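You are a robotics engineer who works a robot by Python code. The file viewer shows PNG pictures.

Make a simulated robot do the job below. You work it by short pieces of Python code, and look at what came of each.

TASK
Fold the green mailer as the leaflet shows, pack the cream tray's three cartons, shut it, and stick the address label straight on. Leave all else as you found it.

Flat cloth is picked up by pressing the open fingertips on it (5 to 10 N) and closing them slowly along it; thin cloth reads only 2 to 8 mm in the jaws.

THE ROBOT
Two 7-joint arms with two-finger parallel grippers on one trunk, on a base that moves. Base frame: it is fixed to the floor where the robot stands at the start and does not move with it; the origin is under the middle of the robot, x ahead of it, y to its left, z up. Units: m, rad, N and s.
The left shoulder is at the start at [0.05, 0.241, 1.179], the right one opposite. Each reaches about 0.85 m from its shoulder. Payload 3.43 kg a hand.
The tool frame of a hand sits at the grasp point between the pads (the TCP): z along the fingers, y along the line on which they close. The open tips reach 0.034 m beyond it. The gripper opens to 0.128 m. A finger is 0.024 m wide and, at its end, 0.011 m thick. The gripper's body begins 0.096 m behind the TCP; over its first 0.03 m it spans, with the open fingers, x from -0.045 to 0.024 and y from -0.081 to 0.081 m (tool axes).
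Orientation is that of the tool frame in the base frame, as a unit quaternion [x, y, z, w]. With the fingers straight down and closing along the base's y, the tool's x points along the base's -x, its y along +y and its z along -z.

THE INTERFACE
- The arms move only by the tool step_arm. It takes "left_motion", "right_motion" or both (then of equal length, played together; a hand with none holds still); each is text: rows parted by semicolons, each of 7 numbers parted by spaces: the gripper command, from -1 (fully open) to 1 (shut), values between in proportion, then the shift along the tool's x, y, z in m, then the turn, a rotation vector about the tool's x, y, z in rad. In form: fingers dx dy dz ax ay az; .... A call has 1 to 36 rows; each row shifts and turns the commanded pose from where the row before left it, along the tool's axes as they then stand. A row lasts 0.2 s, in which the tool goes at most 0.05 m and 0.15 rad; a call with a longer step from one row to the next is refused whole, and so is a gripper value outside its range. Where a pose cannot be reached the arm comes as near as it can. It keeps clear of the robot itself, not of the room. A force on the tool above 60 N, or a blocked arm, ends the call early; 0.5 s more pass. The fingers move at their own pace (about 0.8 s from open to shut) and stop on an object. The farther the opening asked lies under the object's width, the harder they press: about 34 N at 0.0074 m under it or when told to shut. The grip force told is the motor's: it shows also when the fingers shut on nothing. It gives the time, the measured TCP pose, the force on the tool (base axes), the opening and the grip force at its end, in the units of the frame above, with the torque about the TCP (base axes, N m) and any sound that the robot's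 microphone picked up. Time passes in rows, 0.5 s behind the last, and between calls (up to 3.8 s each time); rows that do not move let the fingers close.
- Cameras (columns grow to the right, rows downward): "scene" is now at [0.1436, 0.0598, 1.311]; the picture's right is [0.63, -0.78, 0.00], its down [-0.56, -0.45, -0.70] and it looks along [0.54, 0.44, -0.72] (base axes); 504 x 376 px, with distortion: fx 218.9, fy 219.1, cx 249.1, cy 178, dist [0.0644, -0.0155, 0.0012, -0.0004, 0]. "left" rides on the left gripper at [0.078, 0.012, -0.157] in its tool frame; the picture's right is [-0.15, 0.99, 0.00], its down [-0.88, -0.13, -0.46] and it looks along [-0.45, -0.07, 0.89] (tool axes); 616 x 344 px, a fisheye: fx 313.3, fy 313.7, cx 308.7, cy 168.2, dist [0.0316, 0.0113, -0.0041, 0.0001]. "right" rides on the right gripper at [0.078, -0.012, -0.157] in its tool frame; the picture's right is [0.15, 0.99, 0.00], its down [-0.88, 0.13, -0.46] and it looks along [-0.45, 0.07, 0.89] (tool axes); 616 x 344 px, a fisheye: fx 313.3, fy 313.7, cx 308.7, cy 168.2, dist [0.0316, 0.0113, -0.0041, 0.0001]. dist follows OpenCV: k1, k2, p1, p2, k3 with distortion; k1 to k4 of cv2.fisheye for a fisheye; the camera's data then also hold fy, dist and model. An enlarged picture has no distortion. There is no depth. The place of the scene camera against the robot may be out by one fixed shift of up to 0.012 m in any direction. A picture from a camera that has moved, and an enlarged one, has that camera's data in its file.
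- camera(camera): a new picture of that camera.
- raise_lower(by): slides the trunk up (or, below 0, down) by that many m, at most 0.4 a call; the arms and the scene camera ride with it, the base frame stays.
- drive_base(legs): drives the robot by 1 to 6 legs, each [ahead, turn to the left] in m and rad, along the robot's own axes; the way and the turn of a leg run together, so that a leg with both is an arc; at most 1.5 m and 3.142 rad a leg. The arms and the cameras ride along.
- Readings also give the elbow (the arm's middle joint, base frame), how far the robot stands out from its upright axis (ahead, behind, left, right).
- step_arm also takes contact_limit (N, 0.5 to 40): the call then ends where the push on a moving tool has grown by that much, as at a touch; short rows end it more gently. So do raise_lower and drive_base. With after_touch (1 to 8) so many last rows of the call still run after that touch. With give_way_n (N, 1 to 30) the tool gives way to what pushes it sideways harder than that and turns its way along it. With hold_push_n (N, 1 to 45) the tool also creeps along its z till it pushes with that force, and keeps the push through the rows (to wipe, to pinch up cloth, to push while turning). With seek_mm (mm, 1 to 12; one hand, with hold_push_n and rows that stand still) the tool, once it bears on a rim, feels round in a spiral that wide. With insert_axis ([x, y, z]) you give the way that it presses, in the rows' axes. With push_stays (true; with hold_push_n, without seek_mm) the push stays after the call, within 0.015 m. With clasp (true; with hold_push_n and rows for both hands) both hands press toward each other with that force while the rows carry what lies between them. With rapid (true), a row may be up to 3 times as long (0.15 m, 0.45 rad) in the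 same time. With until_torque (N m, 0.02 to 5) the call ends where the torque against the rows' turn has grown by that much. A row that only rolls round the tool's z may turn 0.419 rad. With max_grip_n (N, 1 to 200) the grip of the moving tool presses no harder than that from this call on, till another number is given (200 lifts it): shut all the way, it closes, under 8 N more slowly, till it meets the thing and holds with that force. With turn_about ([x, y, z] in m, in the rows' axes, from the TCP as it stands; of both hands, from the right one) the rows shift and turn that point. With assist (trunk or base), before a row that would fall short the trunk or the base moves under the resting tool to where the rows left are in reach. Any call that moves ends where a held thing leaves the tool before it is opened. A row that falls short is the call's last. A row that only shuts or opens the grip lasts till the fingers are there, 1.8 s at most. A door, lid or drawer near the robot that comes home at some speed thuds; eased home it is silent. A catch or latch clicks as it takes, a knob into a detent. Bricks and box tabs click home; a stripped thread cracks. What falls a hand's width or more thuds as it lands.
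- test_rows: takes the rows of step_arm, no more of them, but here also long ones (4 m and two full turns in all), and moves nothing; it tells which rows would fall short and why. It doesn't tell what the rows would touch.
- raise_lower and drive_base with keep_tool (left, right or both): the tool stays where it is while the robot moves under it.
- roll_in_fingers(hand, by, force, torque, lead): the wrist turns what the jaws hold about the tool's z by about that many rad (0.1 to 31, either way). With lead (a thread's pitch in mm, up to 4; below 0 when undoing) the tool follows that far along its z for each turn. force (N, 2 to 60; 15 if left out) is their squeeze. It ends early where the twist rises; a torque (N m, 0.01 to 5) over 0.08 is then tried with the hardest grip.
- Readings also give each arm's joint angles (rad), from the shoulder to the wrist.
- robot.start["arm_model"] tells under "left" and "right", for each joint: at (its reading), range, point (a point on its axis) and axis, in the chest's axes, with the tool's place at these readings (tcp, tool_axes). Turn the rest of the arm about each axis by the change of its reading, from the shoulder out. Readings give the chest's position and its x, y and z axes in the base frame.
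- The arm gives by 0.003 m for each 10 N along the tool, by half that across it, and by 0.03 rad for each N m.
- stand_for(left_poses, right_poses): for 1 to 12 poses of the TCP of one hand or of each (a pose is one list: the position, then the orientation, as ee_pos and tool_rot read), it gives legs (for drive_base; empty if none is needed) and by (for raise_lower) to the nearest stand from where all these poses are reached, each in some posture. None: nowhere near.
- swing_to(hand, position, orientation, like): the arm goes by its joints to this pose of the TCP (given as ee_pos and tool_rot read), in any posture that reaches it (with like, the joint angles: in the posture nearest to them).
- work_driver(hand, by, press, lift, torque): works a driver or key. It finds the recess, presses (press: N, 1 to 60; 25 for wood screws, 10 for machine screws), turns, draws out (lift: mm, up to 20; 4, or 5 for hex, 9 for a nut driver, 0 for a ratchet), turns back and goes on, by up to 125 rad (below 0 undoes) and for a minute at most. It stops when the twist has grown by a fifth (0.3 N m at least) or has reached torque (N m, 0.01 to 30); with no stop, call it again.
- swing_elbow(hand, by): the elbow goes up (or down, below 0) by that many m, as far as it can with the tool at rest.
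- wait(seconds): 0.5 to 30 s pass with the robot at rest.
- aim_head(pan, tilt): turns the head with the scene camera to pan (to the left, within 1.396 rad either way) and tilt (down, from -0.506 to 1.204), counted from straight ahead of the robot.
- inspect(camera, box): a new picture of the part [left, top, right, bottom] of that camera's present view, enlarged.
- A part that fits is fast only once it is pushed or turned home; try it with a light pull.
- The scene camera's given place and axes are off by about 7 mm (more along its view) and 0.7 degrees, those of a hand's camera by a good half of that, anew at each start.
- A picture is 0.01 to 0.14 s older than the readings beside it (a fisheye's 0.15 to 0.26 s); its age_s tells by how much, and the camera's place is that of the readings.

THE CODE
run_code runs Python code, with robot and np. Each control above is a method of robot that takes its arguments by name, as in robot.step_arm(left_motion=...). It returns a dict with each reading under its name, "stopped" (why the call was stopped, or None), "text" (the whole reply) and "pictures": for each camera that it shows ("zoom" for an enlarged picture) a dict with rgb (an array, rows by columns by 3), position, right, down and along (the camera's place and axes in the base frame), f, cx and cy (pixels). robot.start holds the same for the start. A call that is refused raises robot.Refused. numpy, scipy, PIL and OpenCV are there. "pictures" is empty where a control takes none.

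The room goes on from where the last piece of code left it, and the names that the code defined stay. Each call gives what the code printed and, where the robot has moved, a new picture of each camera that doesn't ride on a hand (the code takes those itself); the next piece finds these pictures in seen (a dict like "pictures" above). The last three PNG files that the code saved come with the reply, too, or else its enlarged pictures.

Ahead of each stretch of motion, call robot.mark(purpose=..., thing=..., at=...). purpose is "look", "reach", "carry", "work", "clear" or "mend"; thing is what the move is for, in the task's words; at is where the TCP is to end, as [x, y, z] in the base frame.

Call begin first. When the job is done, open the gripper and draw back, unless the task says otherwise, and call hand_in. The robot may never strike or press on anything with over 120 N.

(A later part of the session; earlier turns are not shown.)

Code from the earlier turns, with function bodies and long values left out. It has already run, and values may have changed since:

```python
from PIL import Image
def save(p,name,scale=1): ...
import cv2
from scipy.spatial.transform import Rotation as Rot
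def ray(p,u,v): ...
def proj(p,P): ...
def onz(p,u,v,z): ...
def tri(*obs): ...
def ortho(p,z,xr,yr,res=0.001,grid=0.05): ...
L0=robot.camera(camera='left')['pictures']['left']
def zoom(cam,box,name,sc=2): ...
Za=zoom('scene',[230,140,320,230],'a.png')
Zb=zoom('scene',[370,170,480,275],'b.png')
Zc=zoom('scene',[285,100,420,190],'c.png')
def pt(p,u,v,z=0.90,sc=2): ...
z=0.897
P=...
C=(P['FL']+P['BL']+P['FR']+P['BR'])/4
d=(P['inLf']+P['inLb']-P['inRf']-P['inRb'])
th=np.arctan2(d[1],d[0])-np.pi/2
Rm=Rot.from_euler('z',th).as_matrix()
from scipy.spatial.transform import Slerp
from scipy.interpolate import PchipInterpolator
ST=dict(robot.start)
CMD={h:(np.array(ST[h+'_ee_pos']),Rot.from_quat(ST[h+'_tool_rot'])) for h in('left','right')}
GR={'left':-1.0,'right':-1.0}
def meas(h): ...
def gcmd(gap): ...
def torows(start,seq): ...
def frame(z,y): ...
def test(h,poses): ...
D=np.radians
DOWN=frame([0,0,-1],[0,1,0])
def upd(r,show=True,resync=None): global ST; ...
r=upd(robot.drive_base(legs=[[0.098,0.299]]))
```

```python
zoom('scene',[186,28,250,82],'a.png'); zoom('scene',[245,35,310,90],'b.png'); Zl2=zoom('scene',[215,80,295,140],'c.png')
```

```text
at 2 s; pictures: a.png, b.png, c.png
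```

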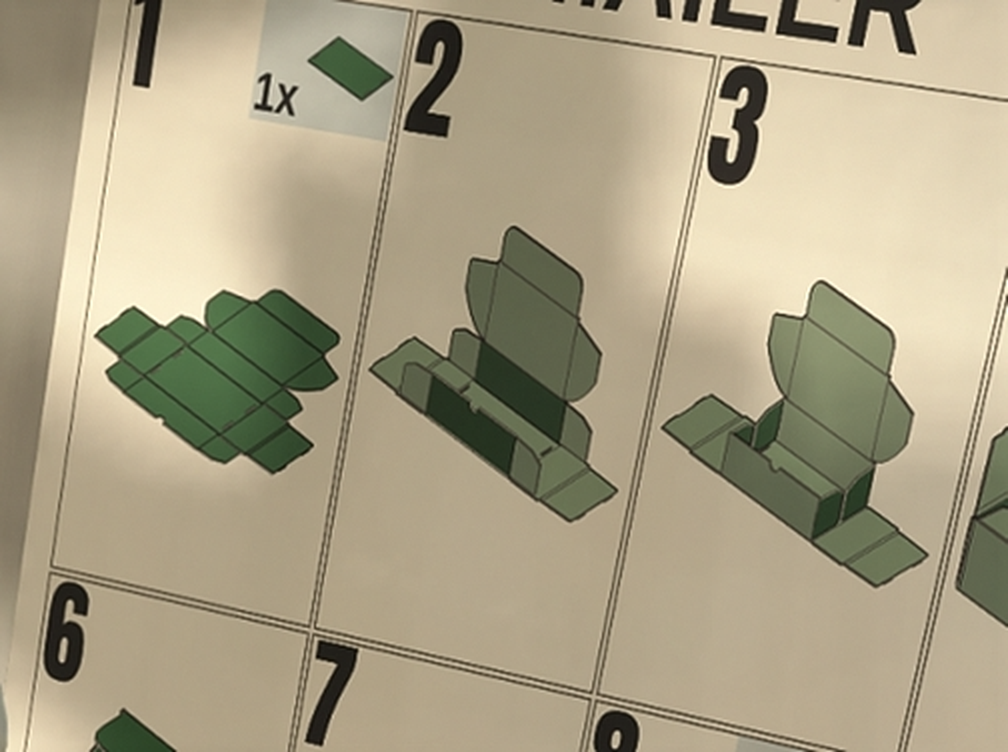

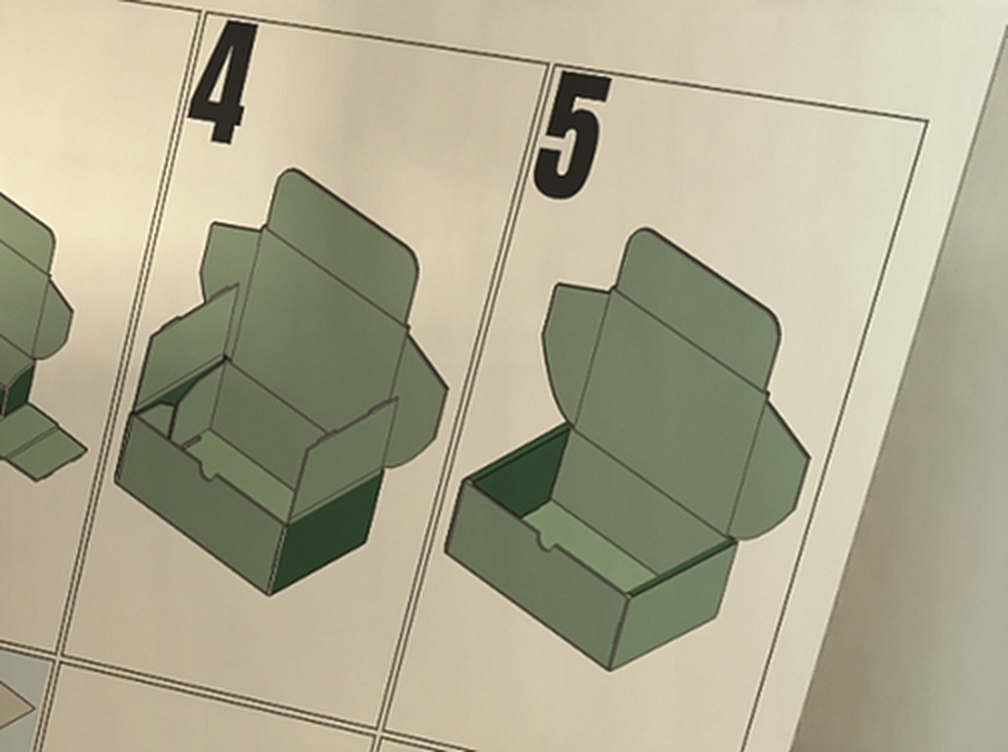

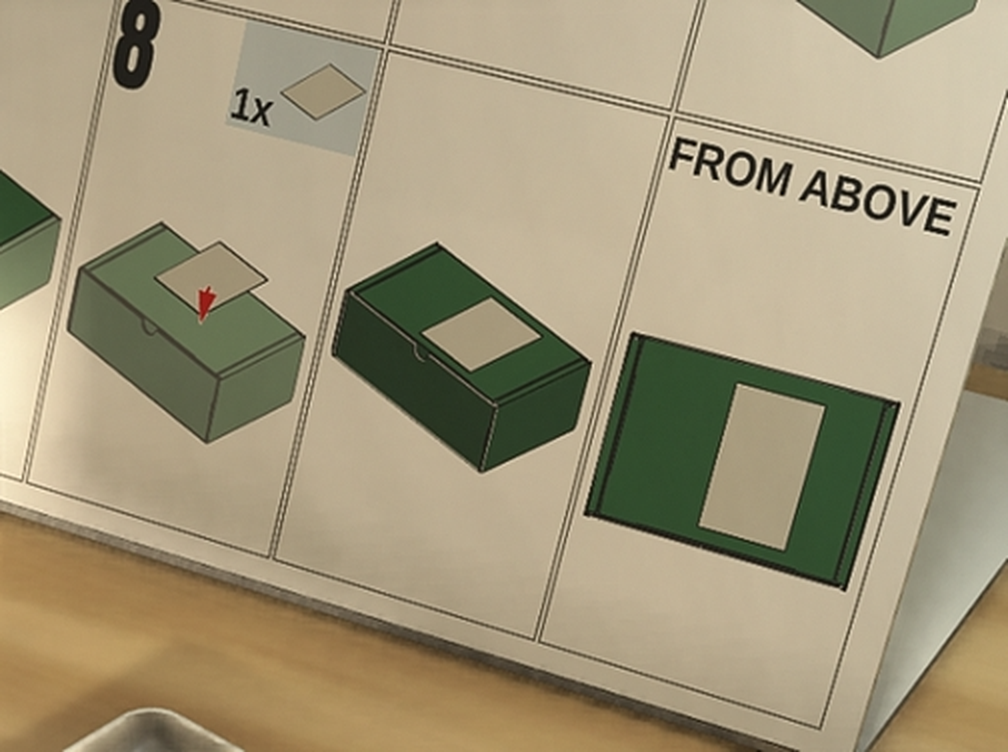

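```python
Hh=cv2.getPerspectiveTransform(np.float32([[633,333],[899,402],[846,590],[585,515]]),np.float32([[0.074,0.113],[0.074,-0.113],[-0.074,-0.113],[-0.074,0.113]]))
lab=cv2.perspectiveTransform(np.float32([[[737,382],[826,406],[785,550],[698,526]]]),Hh)[0]; print(lab,lab.mean(0))
S1=robot.camera(camera='scene')['pictures']['scene']; L1=robot.camera(camera='left')['pictures']['left']; R1=robot.camera(camera='right')['pictures']['right']
Zt1=robot.inspect(camera='scene',box=[165,125,295,225])['pictures']['zoom']
robot.mark(purpose='look',thing='green mailer',at=list(CMD['right'][0]))
r=upd(robot.aim_head(pan=-0.12,tilt=0.85),False)
save(L1,'a.png',2); save(R1,'b.png',2); save(Zt1,'c.png',2)
```

```text
[[ 0.0577  0.0179]
 [ 0.0572 -0.0576]
 [-0.0573 -0.0568]
 [-0.0579  0.0178]] [-0.0001 -0.0197]
at 3 s; pictures: scene, a.png, b.png, c.png
```

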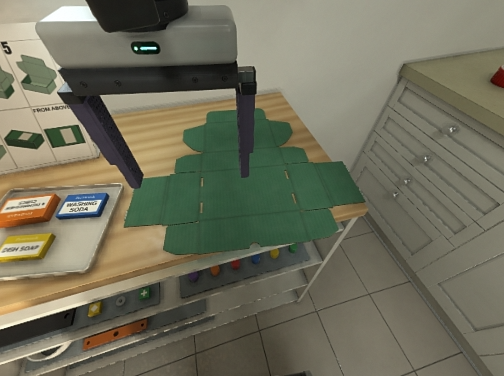

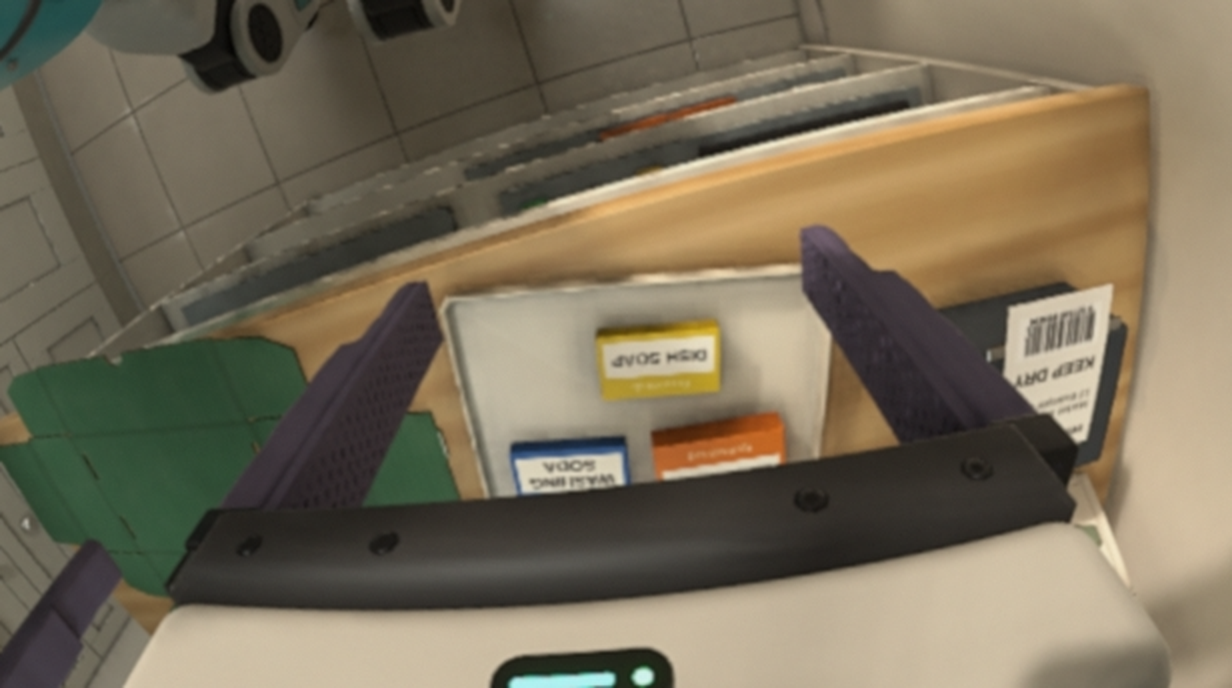

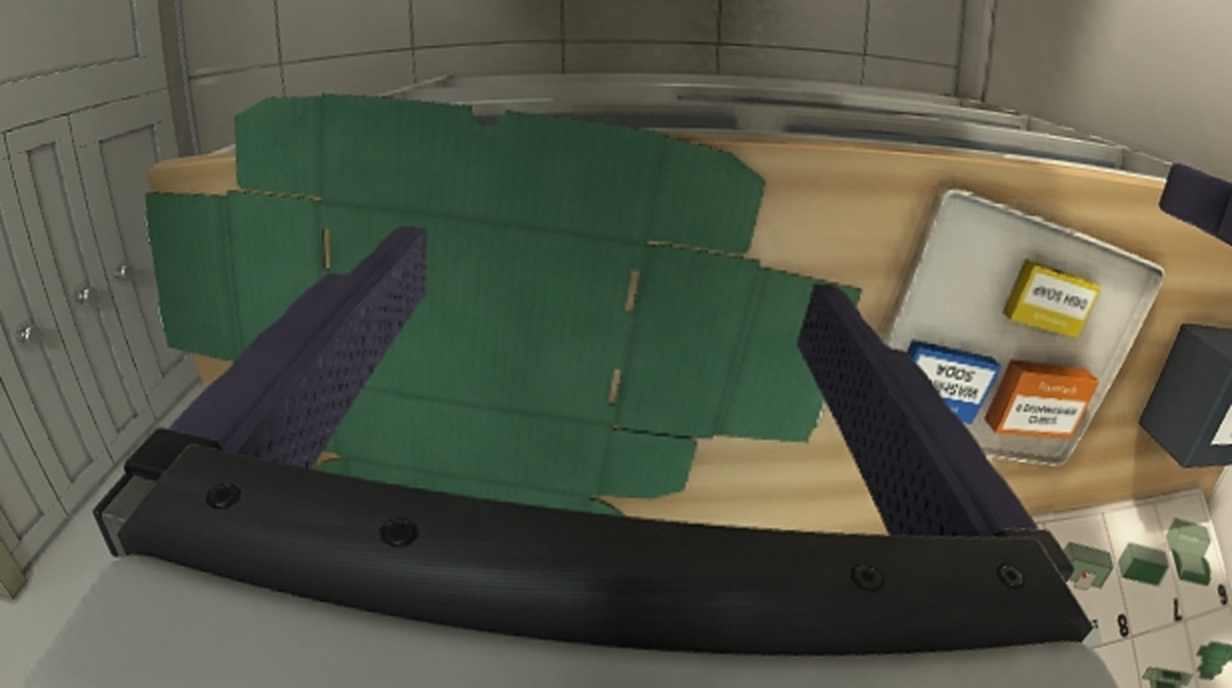

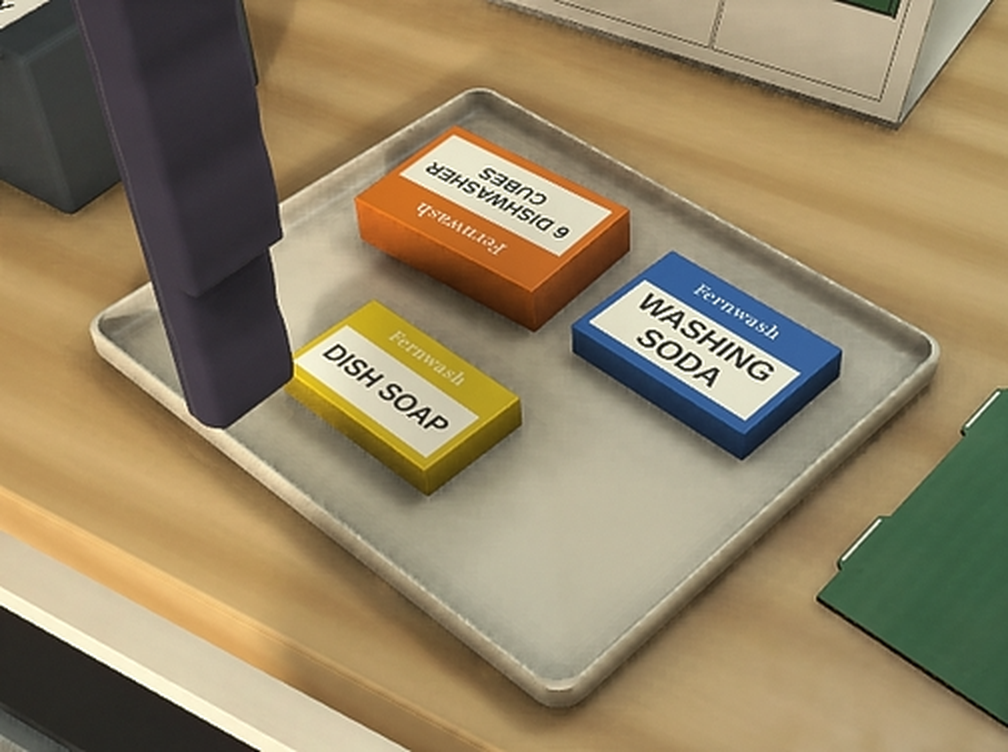

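```python
from scipy.optimize import least_squares
BOX=dict(c=np.array([0.5739,0.1149,0.897]),th=D(16.97))
A,B,H,HS,SW,HI=0.0727,0.1107,0.0705,0.074,0.0065,0.0695
def RB(): return Rot.from_euler('z',BOX['th'])
def W(p): return BOX['c']+RB().apply(np.array(p,float))
def Bx(p): return RB().inv().apply(np.array(p,float)-BOX['c'])
ANG=dict(fw=0,bw=0,eFL=0,eFR=0,eBL=0,eBR=0,sL=0,sR=0,tL=0,tR=0,iL=0,iR=0,lid=0,wL=0,wR=0,tuck=0)
def hinge(p,ax,deg):
    T=np.eye(4);R=Rot.from_rotvec(np.array(ax,float)*D(deg)).as_matrix();T[:3,:3]=R;T[:3,3]=np.array(p)-R@np.array(p);return T
def panels(a=None):
    a={**ANG,**(a or {})}; out={}
    def add(n,T,pts): out[n]=(np.c_[np.array(pts),np.zeros(len(pts)),np.ones(len(pts))]@T.T)[:,:3]
    I=np.eye(4); add('base',I,[(-A,B),(A,B),(A,-B),(-A,-B)])
    Tf=hinge([-A,0,0],[0,1,0],a['fw']); Tb=hinge([A,0,0],[0,-1,0],a['bw'])
    add('fw',Tf,[(-A,B-.001),(-A-H,B-.001),(-A-H,-B+.001),(-A,-B+.001)]); add('bw',Tb,[(A,B-.001),(A+H,B-.001),(A+H,-B+.001),(A,-B+.001)])
    Tl=Tb@hinge([A+H,0,0],[0,-1,0],a['lid']); x0=A+H; x1=0.282
    add('lid',Tl,[(x0,.1016),(x1,.1016),(x1,-.1016),(x0,-.1016)])
    add('tuck',Tl@hinge([x1,0,0],[0,-1,0],a['tuck']),[(x1,.0965),(.335,.0965),(.346,.091),(.3505,.08),(.3505,-.08),(.346,-.091),(.335,-.0965),(x1,-.0965)])
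    for s,n in((1,'L'),(-1,'R')):
        for T,sx,m in((Tf,-1,'F'),(Tb,1,'B')):
            add('e'+m+n,T@hinge([0,s*(B-.001),0],[s,0,0],a['e'+m+n]),[(sx*(A+.003),s*(B-.001)),(sx*(A+.003),s*.175),(sx*.127,s*.175),(sx*.142,s*.149),(sx*.142,s*(B-.001))])
        Ts=hinge([0,s*B,0],[s,0,0],a['s'+n]); y1=B+HS; y2=y1+SW; y3=y2+HI
        add('s'+n,Ts,[(-.072,s*B),(-.072,s*y1),(.072,s*y1),(.072,s*B)])
        Tt=Ts@hinge([0,s*y1,0],[s,0,0],a['t'+n]); add('t'+n,Tt,[(-.0665,s*y1),(-.0665,s*y2),(.0665,s*y2),(.0665,s*y1)])
        Ti=Tt@hinge([0,s*y2,0],[s,0,0],a['i'+n]); add('i'+n,Ti,[(-.0665,s*y2),(-.0655,s*y3),(.0655,s*y3),(.0665,s*y2)])
        add('w'+n,Tl@hinge([0,s*.1016,0],[s,0,0],a['w'+n]),[(.146,s*.1016),(.153,s*.124),(.172,s*.148),(.2035,s*.1645),(.2535,s*.1645),(.278,s*.1016)])
        for sx in(-1,1): add('slot%s%d'%(n,sx),I,[(sx*.0375-.014,s*.1035),(sx*.0375+.014,s*.1035),(sx*.0375+.014,s*.108),(sx*.0375-.014,s*.108)])
    return out
def overlay(p,name,a=None,sc=2,only=None,extra=None):
    im=cv2.resize(np.ascontiguousarray(p['rgb']),None,fx=sc,fy=sc,interpolation=cv2.INTER_CUBIC)
    for n,P in panels(a).items():
        if only and n not in only: continue
        Q=np.concatenate([np.linspace(P[i],P[(i+1)%len(P)],8) for i in range(len(P))])
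        uv=(proj(p,W(Q))+0.5)*sc-0.5
        if np.isfinite(uv).all(): cv2.polylines(im,[np.int32(np.clip(uv,-5000,5000)*16)],True,(255,255,0),1,cv2.LINE_AA,4)
    for q in (extra if extra is not None else []):
        uv=(proj(p,q)[0]+0.5)*sc-0.5
        if np.isfinite(uv).all(): cv2.circle(im,tuple(np.int32(uv)),3,(255,0,0),-1)
    Image.fromarray(im).save(name)
def tips(h):
    p,R=meas(h); g=ST[h+'_finger_gap']/2
    return [p+R.apply([sx*0.012,sy*(g+e),0.034]) for sx in(-1,1) for sy in(-1,1) for e in(0,0.011)]
Z3=robot.inspect(camera='scene',box=[110,95,380,270])['pictures']['zoom']
overlay(Z3,'a.png',extra=tips('right')); overlay(R1,'b.png',extra=tips('right')); overlay(L1,'c.png',extra=tips('left'))
```

```text
at 3 s; pictures: a.png, b.png, c.png
```

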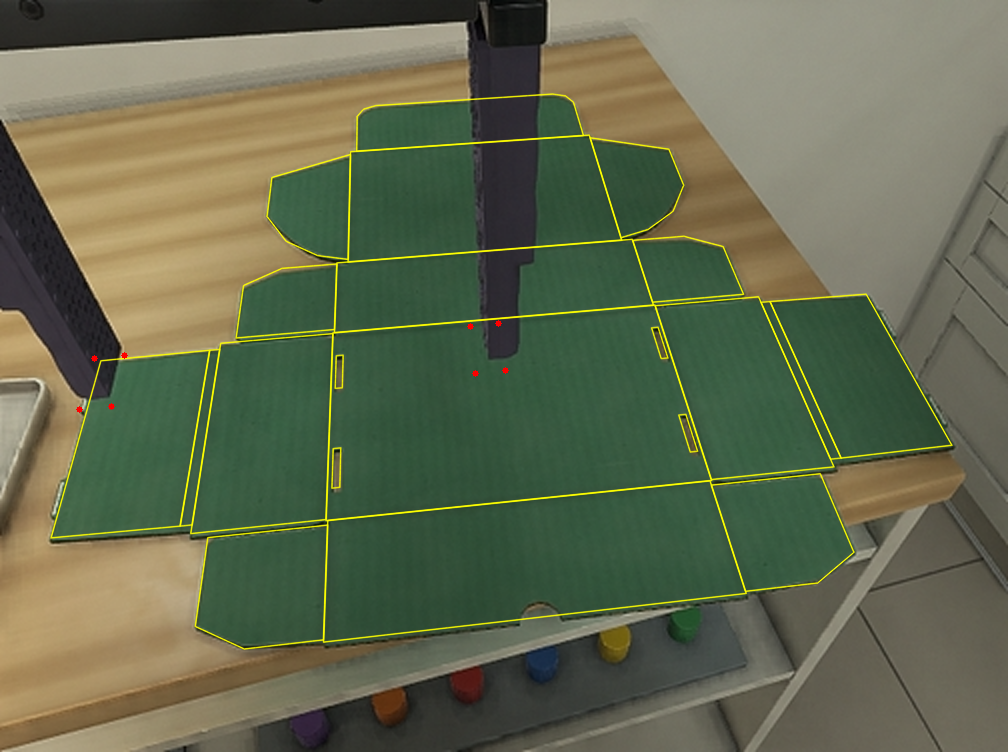

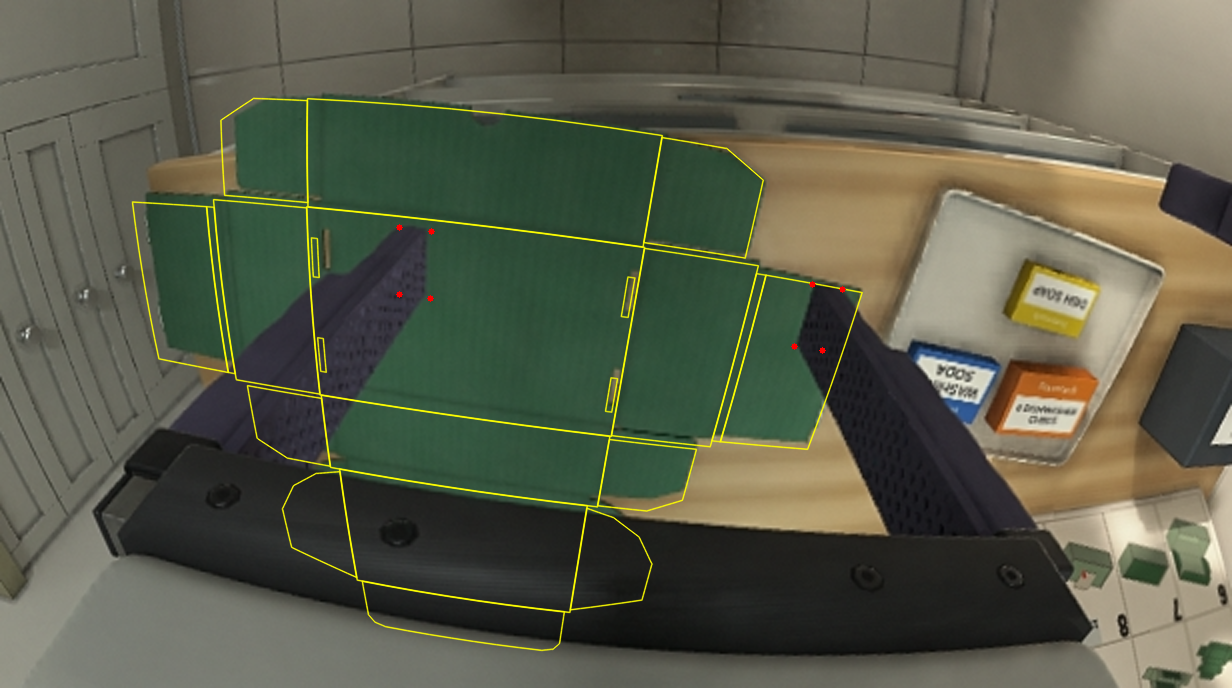

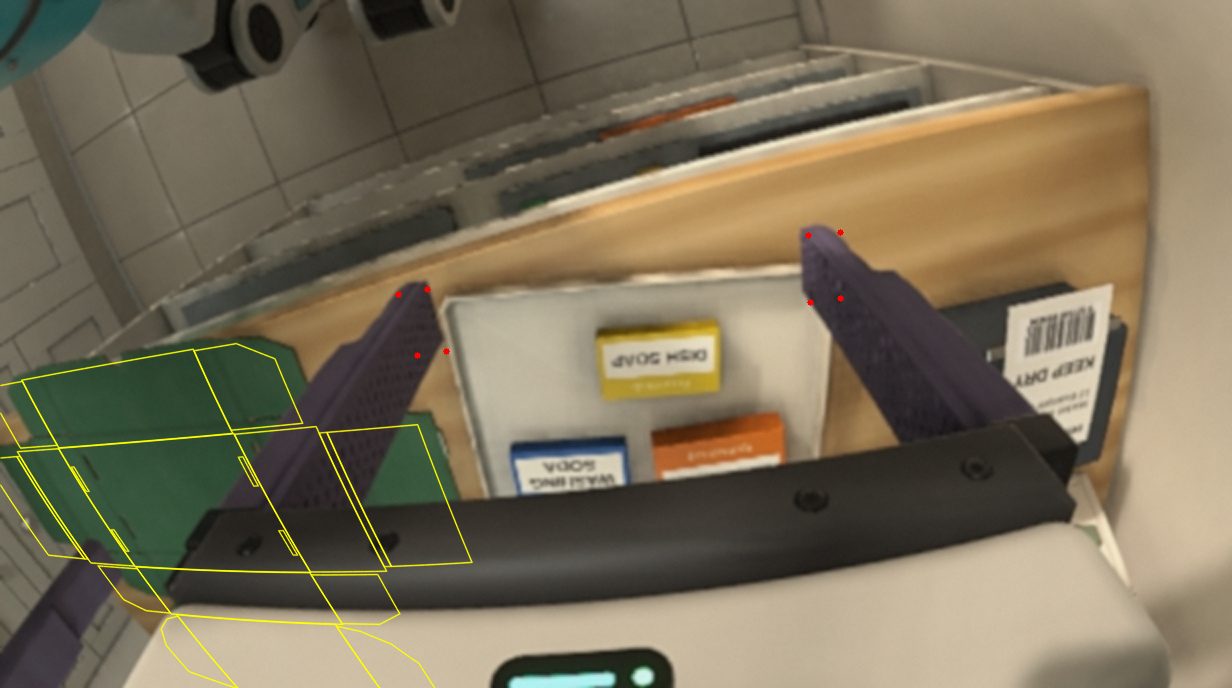

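```python
Zf=zoom('scene',[215,135,280,185],'a.png'); Zg=zoom('scene',[95,140,160,195],'b.png'); Zh=zoom('right',[180,100,260,170],'c.png')
```

```text
at 3 s; pictures: a.png, b.png, c.png
```

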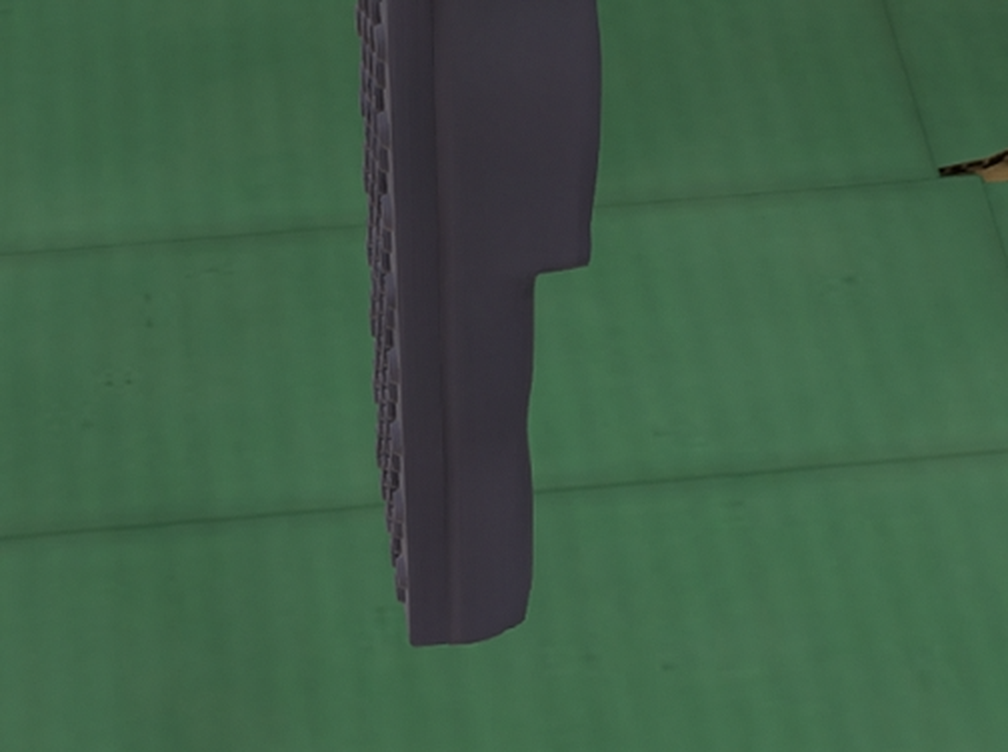

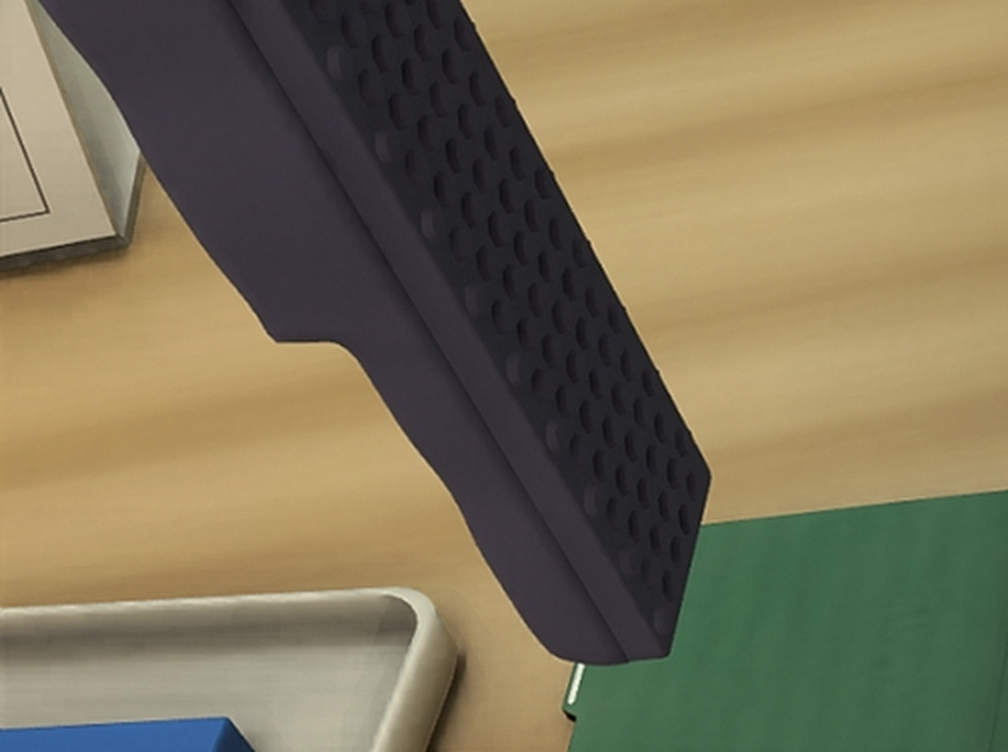

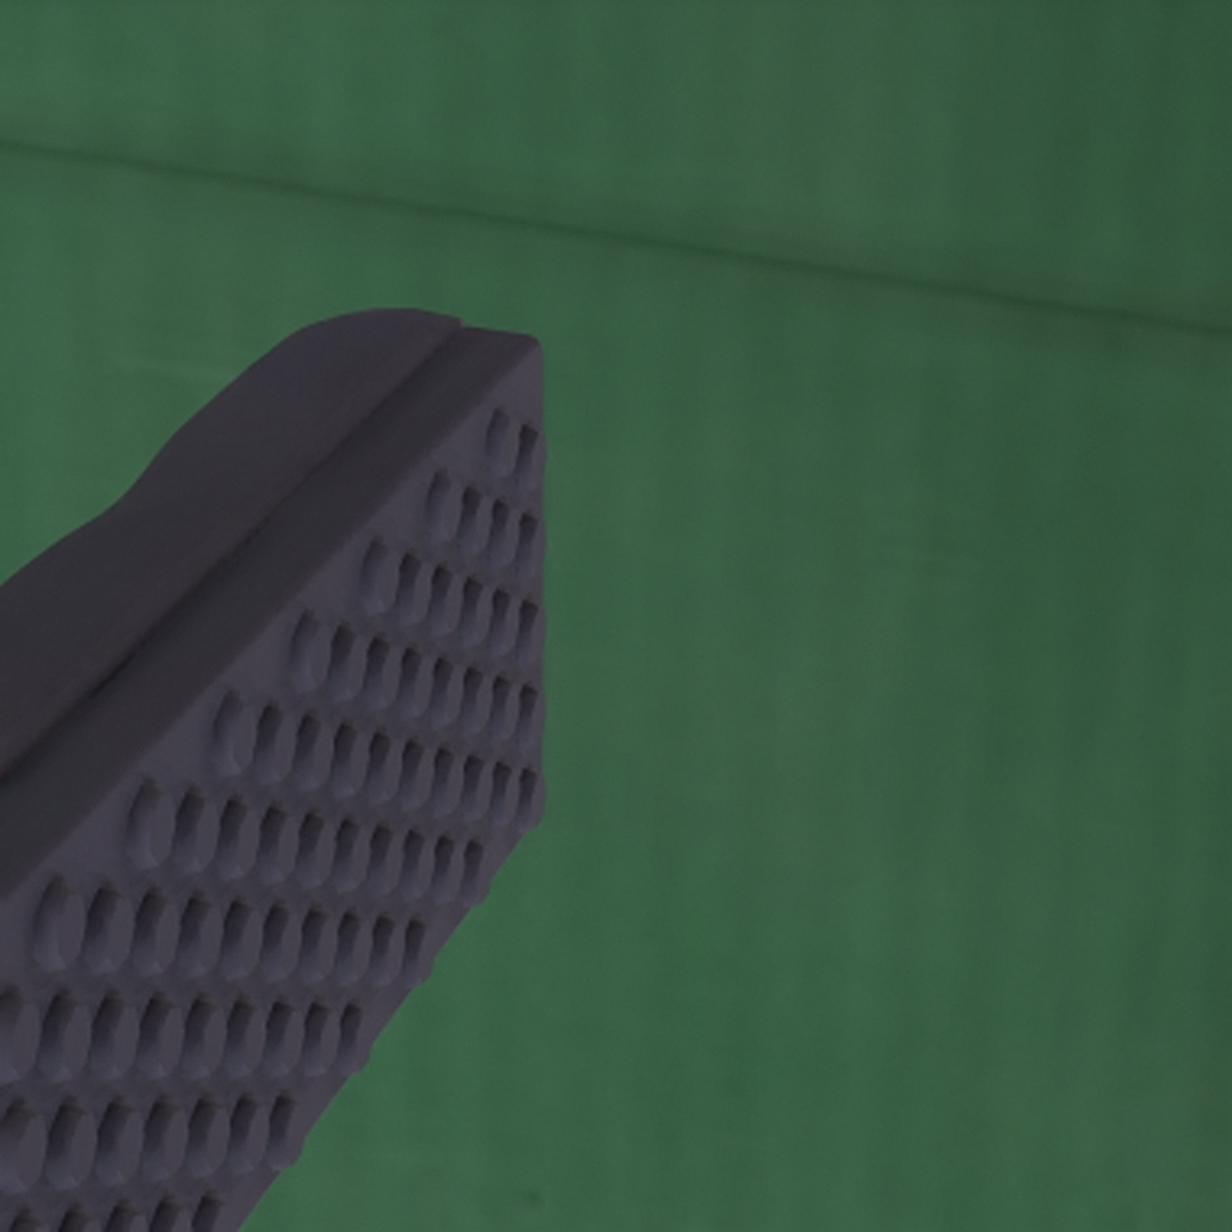

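```python
BOX['c']=np.array([0.5715,0.1160,0.889])
def ori(pitch=0,roll=0,yaw=0):
    # box frame; yaw about the tool first, then roll (+ = body leans left), pitch (+ = body leans to the robot)
    return Rot.from_euler('y',-D(pitch))*Rot.from_euler('x',-D(roll))*Rot.from_euler('z',D(yaw))*DOWN
def TP(p,R,gap,off=(0,0,0.034)):
    Rw=RB()*R; return (W(p)-Rw.apply(off),Rw,gcmd(gap))
def now(h): return (CMD[h][0],CMD[h][1],GR[h])
def plen(wps,v,w):
    return np.array([max(np.linalg.norm(b[0]-a[0])/v,(a[1].inv()*b[1]).magnitude()/w,1e-3) for a,b in zip(wps,wps[1:])])
def sample(wps,v,w,n=None,ease=0.35):
    seg=plen(wps,v,w); s=np.r_[0,np.cumsum(seg)]; T=s[-1]
    if n is None: n=max(1,int(np.ceil((T+ease)/0.2)))
    tt=np.linspace(0,1,400); e=min(0.45,max(ease,1e-3)/(n*0.2)); vel=np.minimum(1,np.minimum(tt/e,(1-tt)/e)+0.15); u=np.r_[0,np.cumsum((vel[1:]+vel[:-1])/2)]; u*=T/u[-1]
    us=np.clip(np.interp(np.arange(1,n+1)/n,tt,u),0,T)
    Pp=PchipInterpolator(s,np.array([x[0] for x in wps])) ; Sl=Slerp(s,Rot.concatenate([x[1] for x in wps]))
    return [(Pp(x),Sl(x),float(np.interp(x,s,[q[2] for q in wps]))) for x in us]
def plan(left=None,right=None,v=0.18,w=0.6,ease=0.35,hold=0):
    ws={h:[now(h)]+list(x) for h,x in(('left',left),('right',right)) if x}
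    n=max(len(sample(x,v,w,ease=ease)) for x in ws.values())
    while True:
        sq={h:sample(x,v,w,n,ease) for h,x in ws.items()}
        if all(plen([now(h)]+q,0.049,0.147).max()<=1 for h,q in sq.items()): break
        n+=1
    return {h:q+[q[-1]]*hold for h,q in sq.items()}
def check(sq,start=None):
    n=len(next(iter(sq.values()))); k=int(np.ceil(n/36)); idx=list(range(n-1,-1,-k))[::-1]
    return robot.test_rows(**{h+'_motion':torows(CMD[h],[q[i] for i in idx]) for h,q in sq.items()})['text']
def run(sq,show=True,**kw):
    n=len(next(iter(sq.values())))
    for i in range(0,n,36):
        r=robot.step_arm(**{h+'_motion':torows(CMD[h],q[i:i+36]) for h,q in sq.items()},**kw); upd(r,False)
        for h,q in sq.items():
            e=q[i:i+36][-1]; CMD[h]=(e[0],e[1]); GR[h]=e[2]
        if r['stopped']:
            for h in sq: CMD[h]=meas(h)
            break
    if show: rep(r)
    return r
def rep(r):
    print('t',r['time_s'],'stopped:',r['stopped'],[l for l in r['text'].split('\n') if not any(l.startswith(k) for k in('time_s','left_','right_','trunk','robot x','stands','chest','head'))])
    for h in('left','right'):
        p,R=meas(h); print(' ',h,'tip',Bx(p+R.apply([0,0,0.034])),'err',RB().inv().apply(p-CMD[h][0]),'%.3f'%(R.inv()*CMD[h][1]).magnitude(),'F',np.round(RB().inv().apply(ST[h+'_force']),1),'T',np.round(RB().inv().apply(ST[h+'_wrist_torque']),2),'gap',ST[h+'_finger_gap'],'grip',ST[h+'_grasp_force'],'q',ST[h+'_joint angles'])
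    print('  chest',ST['chest position'])
def mark(purpose,thing,wp): robot.mark(purpose=purpose,thing=thing,at=[float(x) for x in wp[0]])
RH=ori(0,15,0); RF=ori(30,0,0)
Lw=[TP([-0.02,0.17,0.12],ori(0,10,0),0.04),TP([0.01,0.055,0.025],RH,0)]
Rw=[TP([-0.15,-0.04,0.11],ori(18,0,0),0.04),TP([-0.16,-0.075,0.02],RF,0)]
sq=plan(Lw,Rw); print(len(sq['left']),check(sq))
def fw_pose(al,Y=-0.075,R=RF,s=0.02):
    a=D(al); u=np.array([-np.cos(a),0,np.sin(a)]); n=np.array([-np.sin(a),0,-np.cos(a)]); z=R.apply([0,0,1])
    if al<60: E=np.array([-A,Y,0])+H*u+s*z+0.002*n
    else: E=np.array([-A,Y,0])+(H-s)*u+0.002*n
    return TP(E,R,0,(-0.012,0,0.034))
sq2=plan(Lw,Rw+[fw_pose(a) for a in(-8,20,40,60,80,100,120)]); print(check(sq2))
```

```text
15 left hand would fall short: row 12, 13, 14, 15 (row 12: joint 1, 2 at its end (1 is at the shoulder); short by 0.033 m and 0.017 rad; another posture of the arm reaches the last pose; with assist the robot looks for a place from which the rows are in reach)
right hand would fall short: row 12, 13, 14, 15 (row 12: joint 4 at its end (1 is at the shoulder); short by 0.015 m and 0.035 rad; the last pose is in reach with the trunk moved by -0.25 m; with assist the robot looks for a place from which the rows are in reach)
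left hand would fall short: row 12, 13, 14, 15 (row 12: joint 1, 2 at its end (1 is at the shoulder); short by 0.033 m and 0.017 rad; another posture of the arm reaches the last pose; with assist the robot looks for a place from which the rows are in reach)
right hand would fall short: row 7, 8, 9 (row 7: joint 4 at its end (1 is at the shoulder); short by 0.013 m and 0.035 rad; another posture of the arm reaches the last pose; with assist the robot looks for a place from which the rows are in reach)
at 3 s; pictures: scene
```

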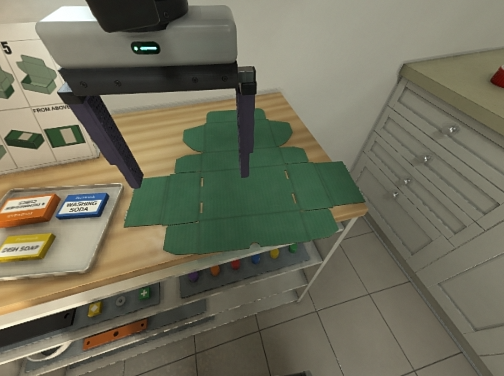

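```python
AM=robot.start['arm_model']
def chest():
    return np.array(ST['chest position']),np.array(ST['chest axes']).T
def rodr(ax,a):
    K=np.array([[0,-ax[2],ax[1]],[ax[2],0,-ax[0]],[-ax[1],ax[0],0]]); return np.eye(3)+np.sin(a)*K+(1-np.cos(a))*K@K
AMn={h:dict(at=np.array(m['at']),pt=np.array(m['point']),ax=np.array(m['axis'])/np.linalg.norm(m['axis'],axis=1)[:,None],tcp=np.array(m['tcp']),R=Rot.from_matrix(np.array(m['tool_axes']).T).as_matrix(),rg=np.array(m['range'])) for h,m in AM.items()}
def fk(h,q,ch=None):
    m=AMn[h]; t,R=ch or chest(); t=t.copy(); pts=[];axs=[]
    for i in range(7):
        pts.append(t+R@m['pt'][i]); axs.append(R@m['ax'][i])
        Ri=rodr(m['ax'][i],q[i]-m['at'][i]); t=t+R@(m['pt'][i]-Ri@m['pt'][i]); R=R@Ri
    return t+R@m['tcp'],R@m['R'],np.array(pts),np.array(axs)
def ik1(h,p,R,q0,ch=None,it=60):
    q=np.array(q0,float); rg=AMn[h]['rg']; Rm=R.as_matrix()
    for k in range(it):
        pp,RR,pts,axs=fk(h,q,ch); e=np.r_[p-pp,0.3*Rot.from_matrix(Rm@RR.T).as_rotvec()]
        if np.linalg.norm(e)<3e-4: return q,pts
        J=np.vstack([np.cross(axs,pp-pts).T,0.3*axs.T]); dq=J.T@np.linalg.solve(J@J.T+1e-4*np.eye(6),e)
        q=np.clip(q+dq*min(1,0.5/np.abs(dq).max()),rg[:,0],rg[:,1])
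    return None,None
def iks(h,wp,n=60,ch=None,show=8):
    rg=AMn[h]['rg']; rng=np.random.default_rng(0); out=[]
    for k in range(n):
        q,pts=ik1(h,wp[0],wp[1],rng.uniform(rg[:,0],rg[:,1]),ch)
        if q is not None: out.append((np.minimum(q-rg[:,0],rg[:,1]-q).min(),q,Bx(pts[3])))
    out.sort(key=lambda x:-x[0])
    for m,q,e in out[:show]: print('  %.2f'%m,np.round(q,2),'elbow',np.round(e,2))
    if not out: print('  none')
    return out
for h in('left','right'): print(fk(h,ST[h+'_joint angles'])[0],ST[h+'_ee_pos'],Bx(fk(h,ST[h+'_joint angles'])[2][1]))
print('L hold'); o=iks('left',Lw[-1],show=20)
print('R front'); o=iks('right',Rw[-1],show=10)
```

```text
[0.2677 0.4544 1.0663] [0.268, 0.4538, 1.0661] [-0.4341  0.2823  0.29  ]
[0.4376 0.1643 1.1088] [0.4369, 0.1653, 1.11] [-0.4335 -0.2     0.29  ]
L hold
  0.61 [ 1.5   0.4  -1.48  1.51  1.62 -1.39  1.1 ] elbow [-0.14  0.38  0.27]
  0.61 [ 1.83  0.35 -1.95  1.51  1.98 -1.08  1.02] elbow [-0.14  0.37  0.36]
  0.47 [ 1.35  0.37 -1.28  1.51 -1.67  1.53 -2.04] elbow [-0.14  0.38  0.23]
  0.47 [ 1.93  0.31 -2.1   1.51  2.12 -0.98  0.97] elbow [-0.15  0.36  0.39]
  0.43 [ 1.31  0.36 -1.22  1.51 -1.71  1.58 -2.05] elbow [-0.15  0.37  0.22]
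  0.42 [ 1.3   0.36 -1.21  1.51  1.42 -1.58  1.09] elbow [-0.15  0.37  0.22]
  0.36 [ 1.24  0.33 -1.12  1.51 -1.79  1.64 -2.06] elbow [-0.15  0.37  0.2 ]
  0.35 [ 2.    0.26 -2.21  1.51 -0.89  0.91 -2.24] elbow [-0.15  0.35  0.41]
  0.33 [ 2.02  0.25 -2.23  1.51  2.28 -0.9   0.89] elbow [-0.15  0.34  0.41]
  0.26 [ 1.15  0.28 -0.98  1.51  1.24 -1.75  1.05] elbow [-0.15  0.35  0.18]
  0.20 [ 1.1   0.24 -0.9   1.51 -1.97  1.81 -2.11] elbow [-0.16  0.34  0.16]
  0.17 [ 2.11  0.16 -2.39  1.51 -0.65  0.81 -2.38] elbow [-0.16  0.32  0.44]
  0.03 [ 0.96  0.11 -0.67  1.51 -2.2   1.98 -2.21] elbow [-0.17  0.3   0.13]
  0.01 [ 0.95  0.09 -0.64  1.51 -2.23  1.99 -2.23] elbow [-0.17  0.3   0.12]
R front
  none
at 3 s; pictures: none, as the robot has not moved
```

```python
RF=ori(22,0,0); YF=-0.06
def fw_pose(al,Y=YF,R=RF,s=0.018):
    a=D(al); u=np.array([-np.cos(a),0,np.sin(a)]); n=np.array([-np.sin(a),0,-np.cos(a)]); z=R.apply([0,0,1])
    if al<68: E=np.array([-A,Y,0])+H*u+s*z+0.002*n
    else: E=np.array([-A,Y,0])+(H-s)*u+0.002*n
    return TP(E,R,0,(-0.012,0,0.034))
Rw=[TP([-0.145,-0.02,0.11],ori(12,0,0),0.04),TP([-0.162,YF,0.015],RF,0)]
print(check(plan(None,Rw+[fw_pose(a) for a in(-8,20,40,60,80,100,120)])))
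o=iks('right',Rw[-1],show=4)
print(Bx(CMD['right'][0]),Bx(CMD['left'][0]))
```

```text
right hand would fall short: row 8 (row 8: joint 4 at its end (1 is at the shoulder); short by 0.011 m and 0.017 rad; another posture of the arm reaches the last pose; with assist the robot looks for a place from which the rows are in reach)
  none
[-0.1146  0.0867  0.221 ] [-0.1918  0.412   0.1769]
at 3 s; pictures: scene
```

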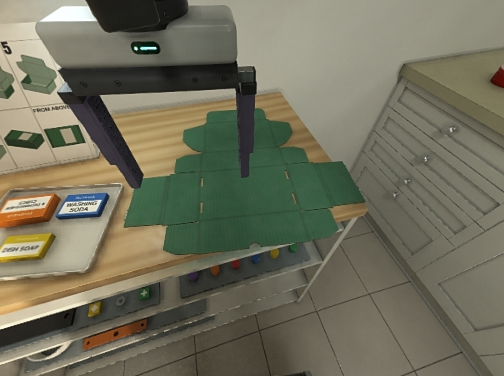

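```python
RF=ori(20,0,0); YF=-0.035
def fw_pose(al,Y=YF,R=RF,s=0.018):
    a=D(al); u=np.array([-np.cos(a),0,np.sin(a)]); n=np.array([-np.sin(a),0,-np.cos(a)]); z=R.apply([0,0,1])
    if al<70: E=np.array([-A,Y,0])+H*u+s*z+0.002*n
    else: E=np.array([-A,Y,0])+(H-s)*u+0.002*n
    return TP(E,R,0,(-0.012,0,0.034))
Rw=[TP([-0.145,0.0,0.10],ori(11,0,0),0.04),TP([-0.160,YF,0.012],RF,0)]
t=check(plan(None,Rw+[fw_pose(a) for a in(-8,20,40,60,80,100,120)])); print(t)
if t.startswith('every'):
    mark('reach','green mailer: front wall',Rw[-1]); run(plan(None,Rw))
    Lp=TP([0.02,0.07,0.06],RH,0.128)
    o=iks('left',Lp,show=0); like=min([x for x in o if x[1][4]<0],key=lambda x:abs(x[1][0]-1.6))[1]; print(like)
    mark('reach','green mailer: hold the base',Lp)
    r=upd(robot.swing_to(hand='left',position=list(Lp[0]),orientation=list(Lp[1].as_quat()),like=list(like)),False); CMD['left']=(Lp[0],Lp[1]); rep(r)
    L2=robot.camera(camera='left')['pictures']['left']; R2=robot.camera(camera='right')['pictures']['right']
    overlay(L2,'a.png',extra=tips('left')); overlay(R2,'b.png',extra=tips('right'))
```

```text
every row is in reach
t 5.4 stopped: None ["right joints allow a turn about the tool's z of: [4.363, -2.094]"]
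  left tip [-0.1917  0.4116  0.1431] err [ 0.0001 -0.0003  0.0002] 0.000 F [ 0.2 -0.3 -0.5] T [ 0.   -0.02 -0.03] gap 0.1279 grip 0.1 q [0.281, 1.829, 0.061, 2.244, -1.157, 1.679, -2.473]
  right tip [-0.1595 -0.036   0.0111] err [ 0.0004 -0.0009 -0.0009] 0.005 F [ 0.2 -0.1 -0.8] T [-0.02  0.02 -0.02] gap 0.0001 grip 26.0 q [1.852, 0.387, -1.902, 2.44, -1.888, 1.396, -1.052]
  chest [0.0968, 0.014, 1.1786]
[ 1.4151  0.3893 -1.246   1.483  -1.6129  1.5911 -2.0765]
t 8.9 stopped: None []
  left tip [0.0199 0.0697 0.0607] err [-0.0001 -0.0004  0.0008] 0.006 F [-0.3 -0.3  0. ] T [0.02 0.03 0.01] gap 0.1279 grip 0.0 q [1.408, 0.379, -1.236, 1.47, -1.623, 1.602, -2.079]
  right tip [-0.1594 -0.0359  0.0115] err [ 0.0006 -0.0007 -0.0005] 0.007 F [ 0.4  0.5 -0.8] T [ 0.02 -0.04  0.03] gap 0.0001 grip 26.7 q [1.859, 0.384, -1.911, 2.438, -1.887, 1.388, -1.051]
  chest [0.0952, 0.0143, 1.1804]
at 9 s; pictures: scene, a.png, b.png
```

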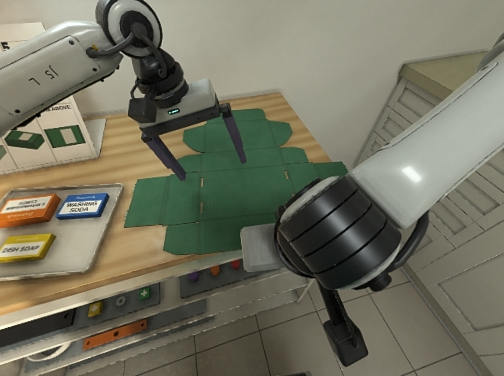

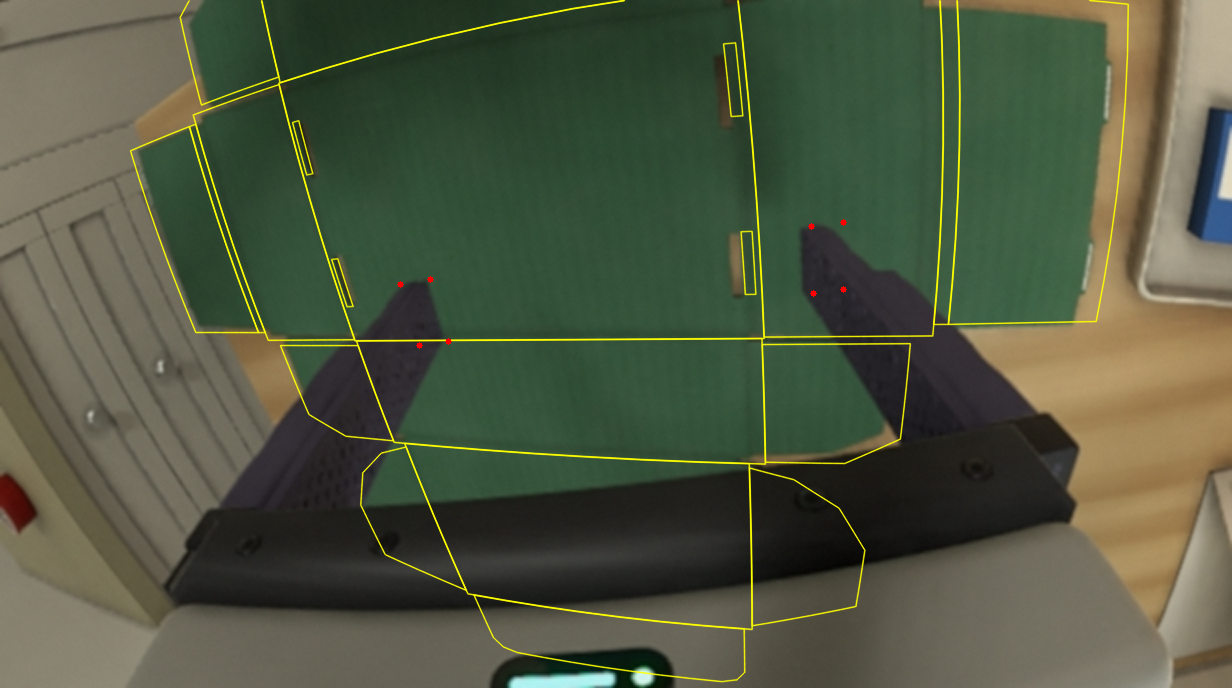

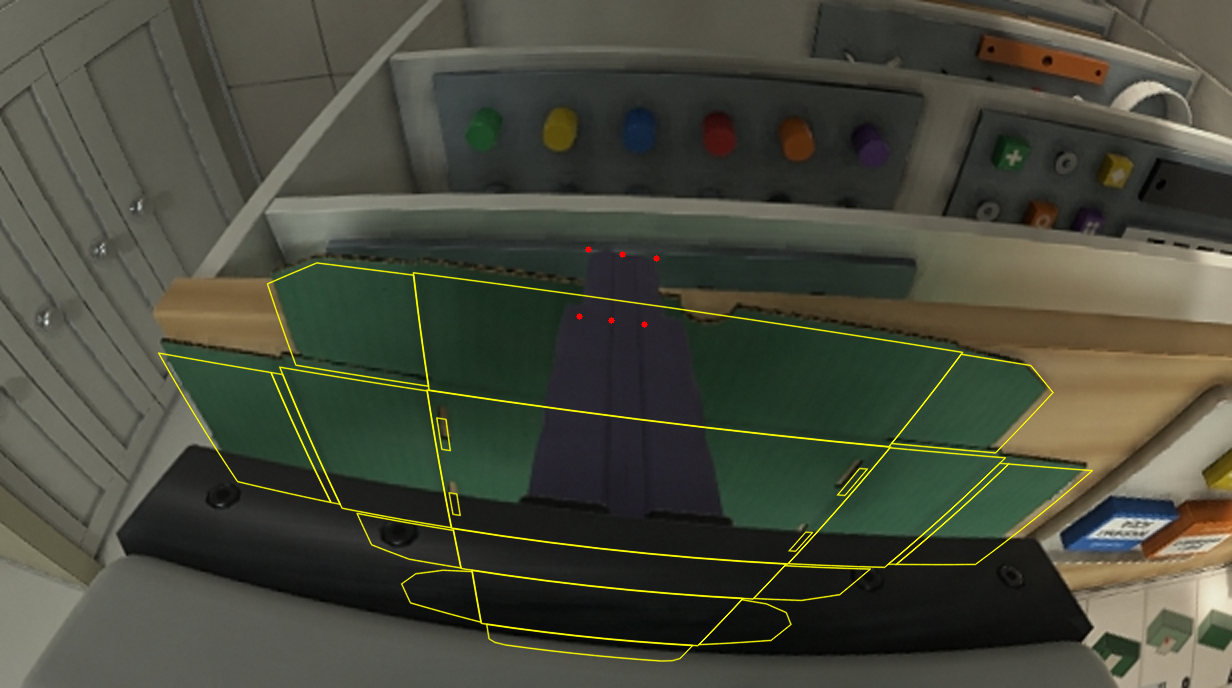

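```python
e=TP([0.02,0.07,-0.016],RH,0); mark('work','green mailer: hold the base',e)
run(plan([TP([0.02,0.07,0.008],RH,0)],v=0.07),False)
r=run(plan([e],v=0.012,ease=0),contact_limit=6)
print(robot.wait(seconds=0.5)['left_force'])
```

```text
t 12.8 stopped: stopped in row 9 (left hand): the force on the tool changed by as much as was asked; the commanded pose now lies on the row's line, as far along as the tool got ["left joints allow a turn about the tool's z of: [0.873, -5.236]", "stopped in row 9 (left hand): the force on the tool changed by as much as was asked; the commanded pose now lies on the row's line, as far along as the tool got"]
  left tip [ 0.0199  0.0708 -0.0041] err [0. 0. 0.] 0.000 F [-0.3  1.7  1.1] T [ 0.02  0.02 -0.04] gap 0.0001 grip 25.7 q [1.306, 0.394, -1.292, 1.478, -1.702, 1.494, -2.107]
  right tip [-0.1596 -0.0358  0.0114] err [ 0.0005 -0.0007 -0.0005] 0.008 F [-0.2 -0.4 -0.1] T [-0.01  0.   -0.04] gap 0.0001 grip 26.0 q [1.859, 0.384, -1.911, 2.438, -1.887, 1.388, -1.051]
  chest [0.0951, 0.0143, 1.1804]
[0.5, 0.4, 1.9]
at 13 s; pictures: scene
```

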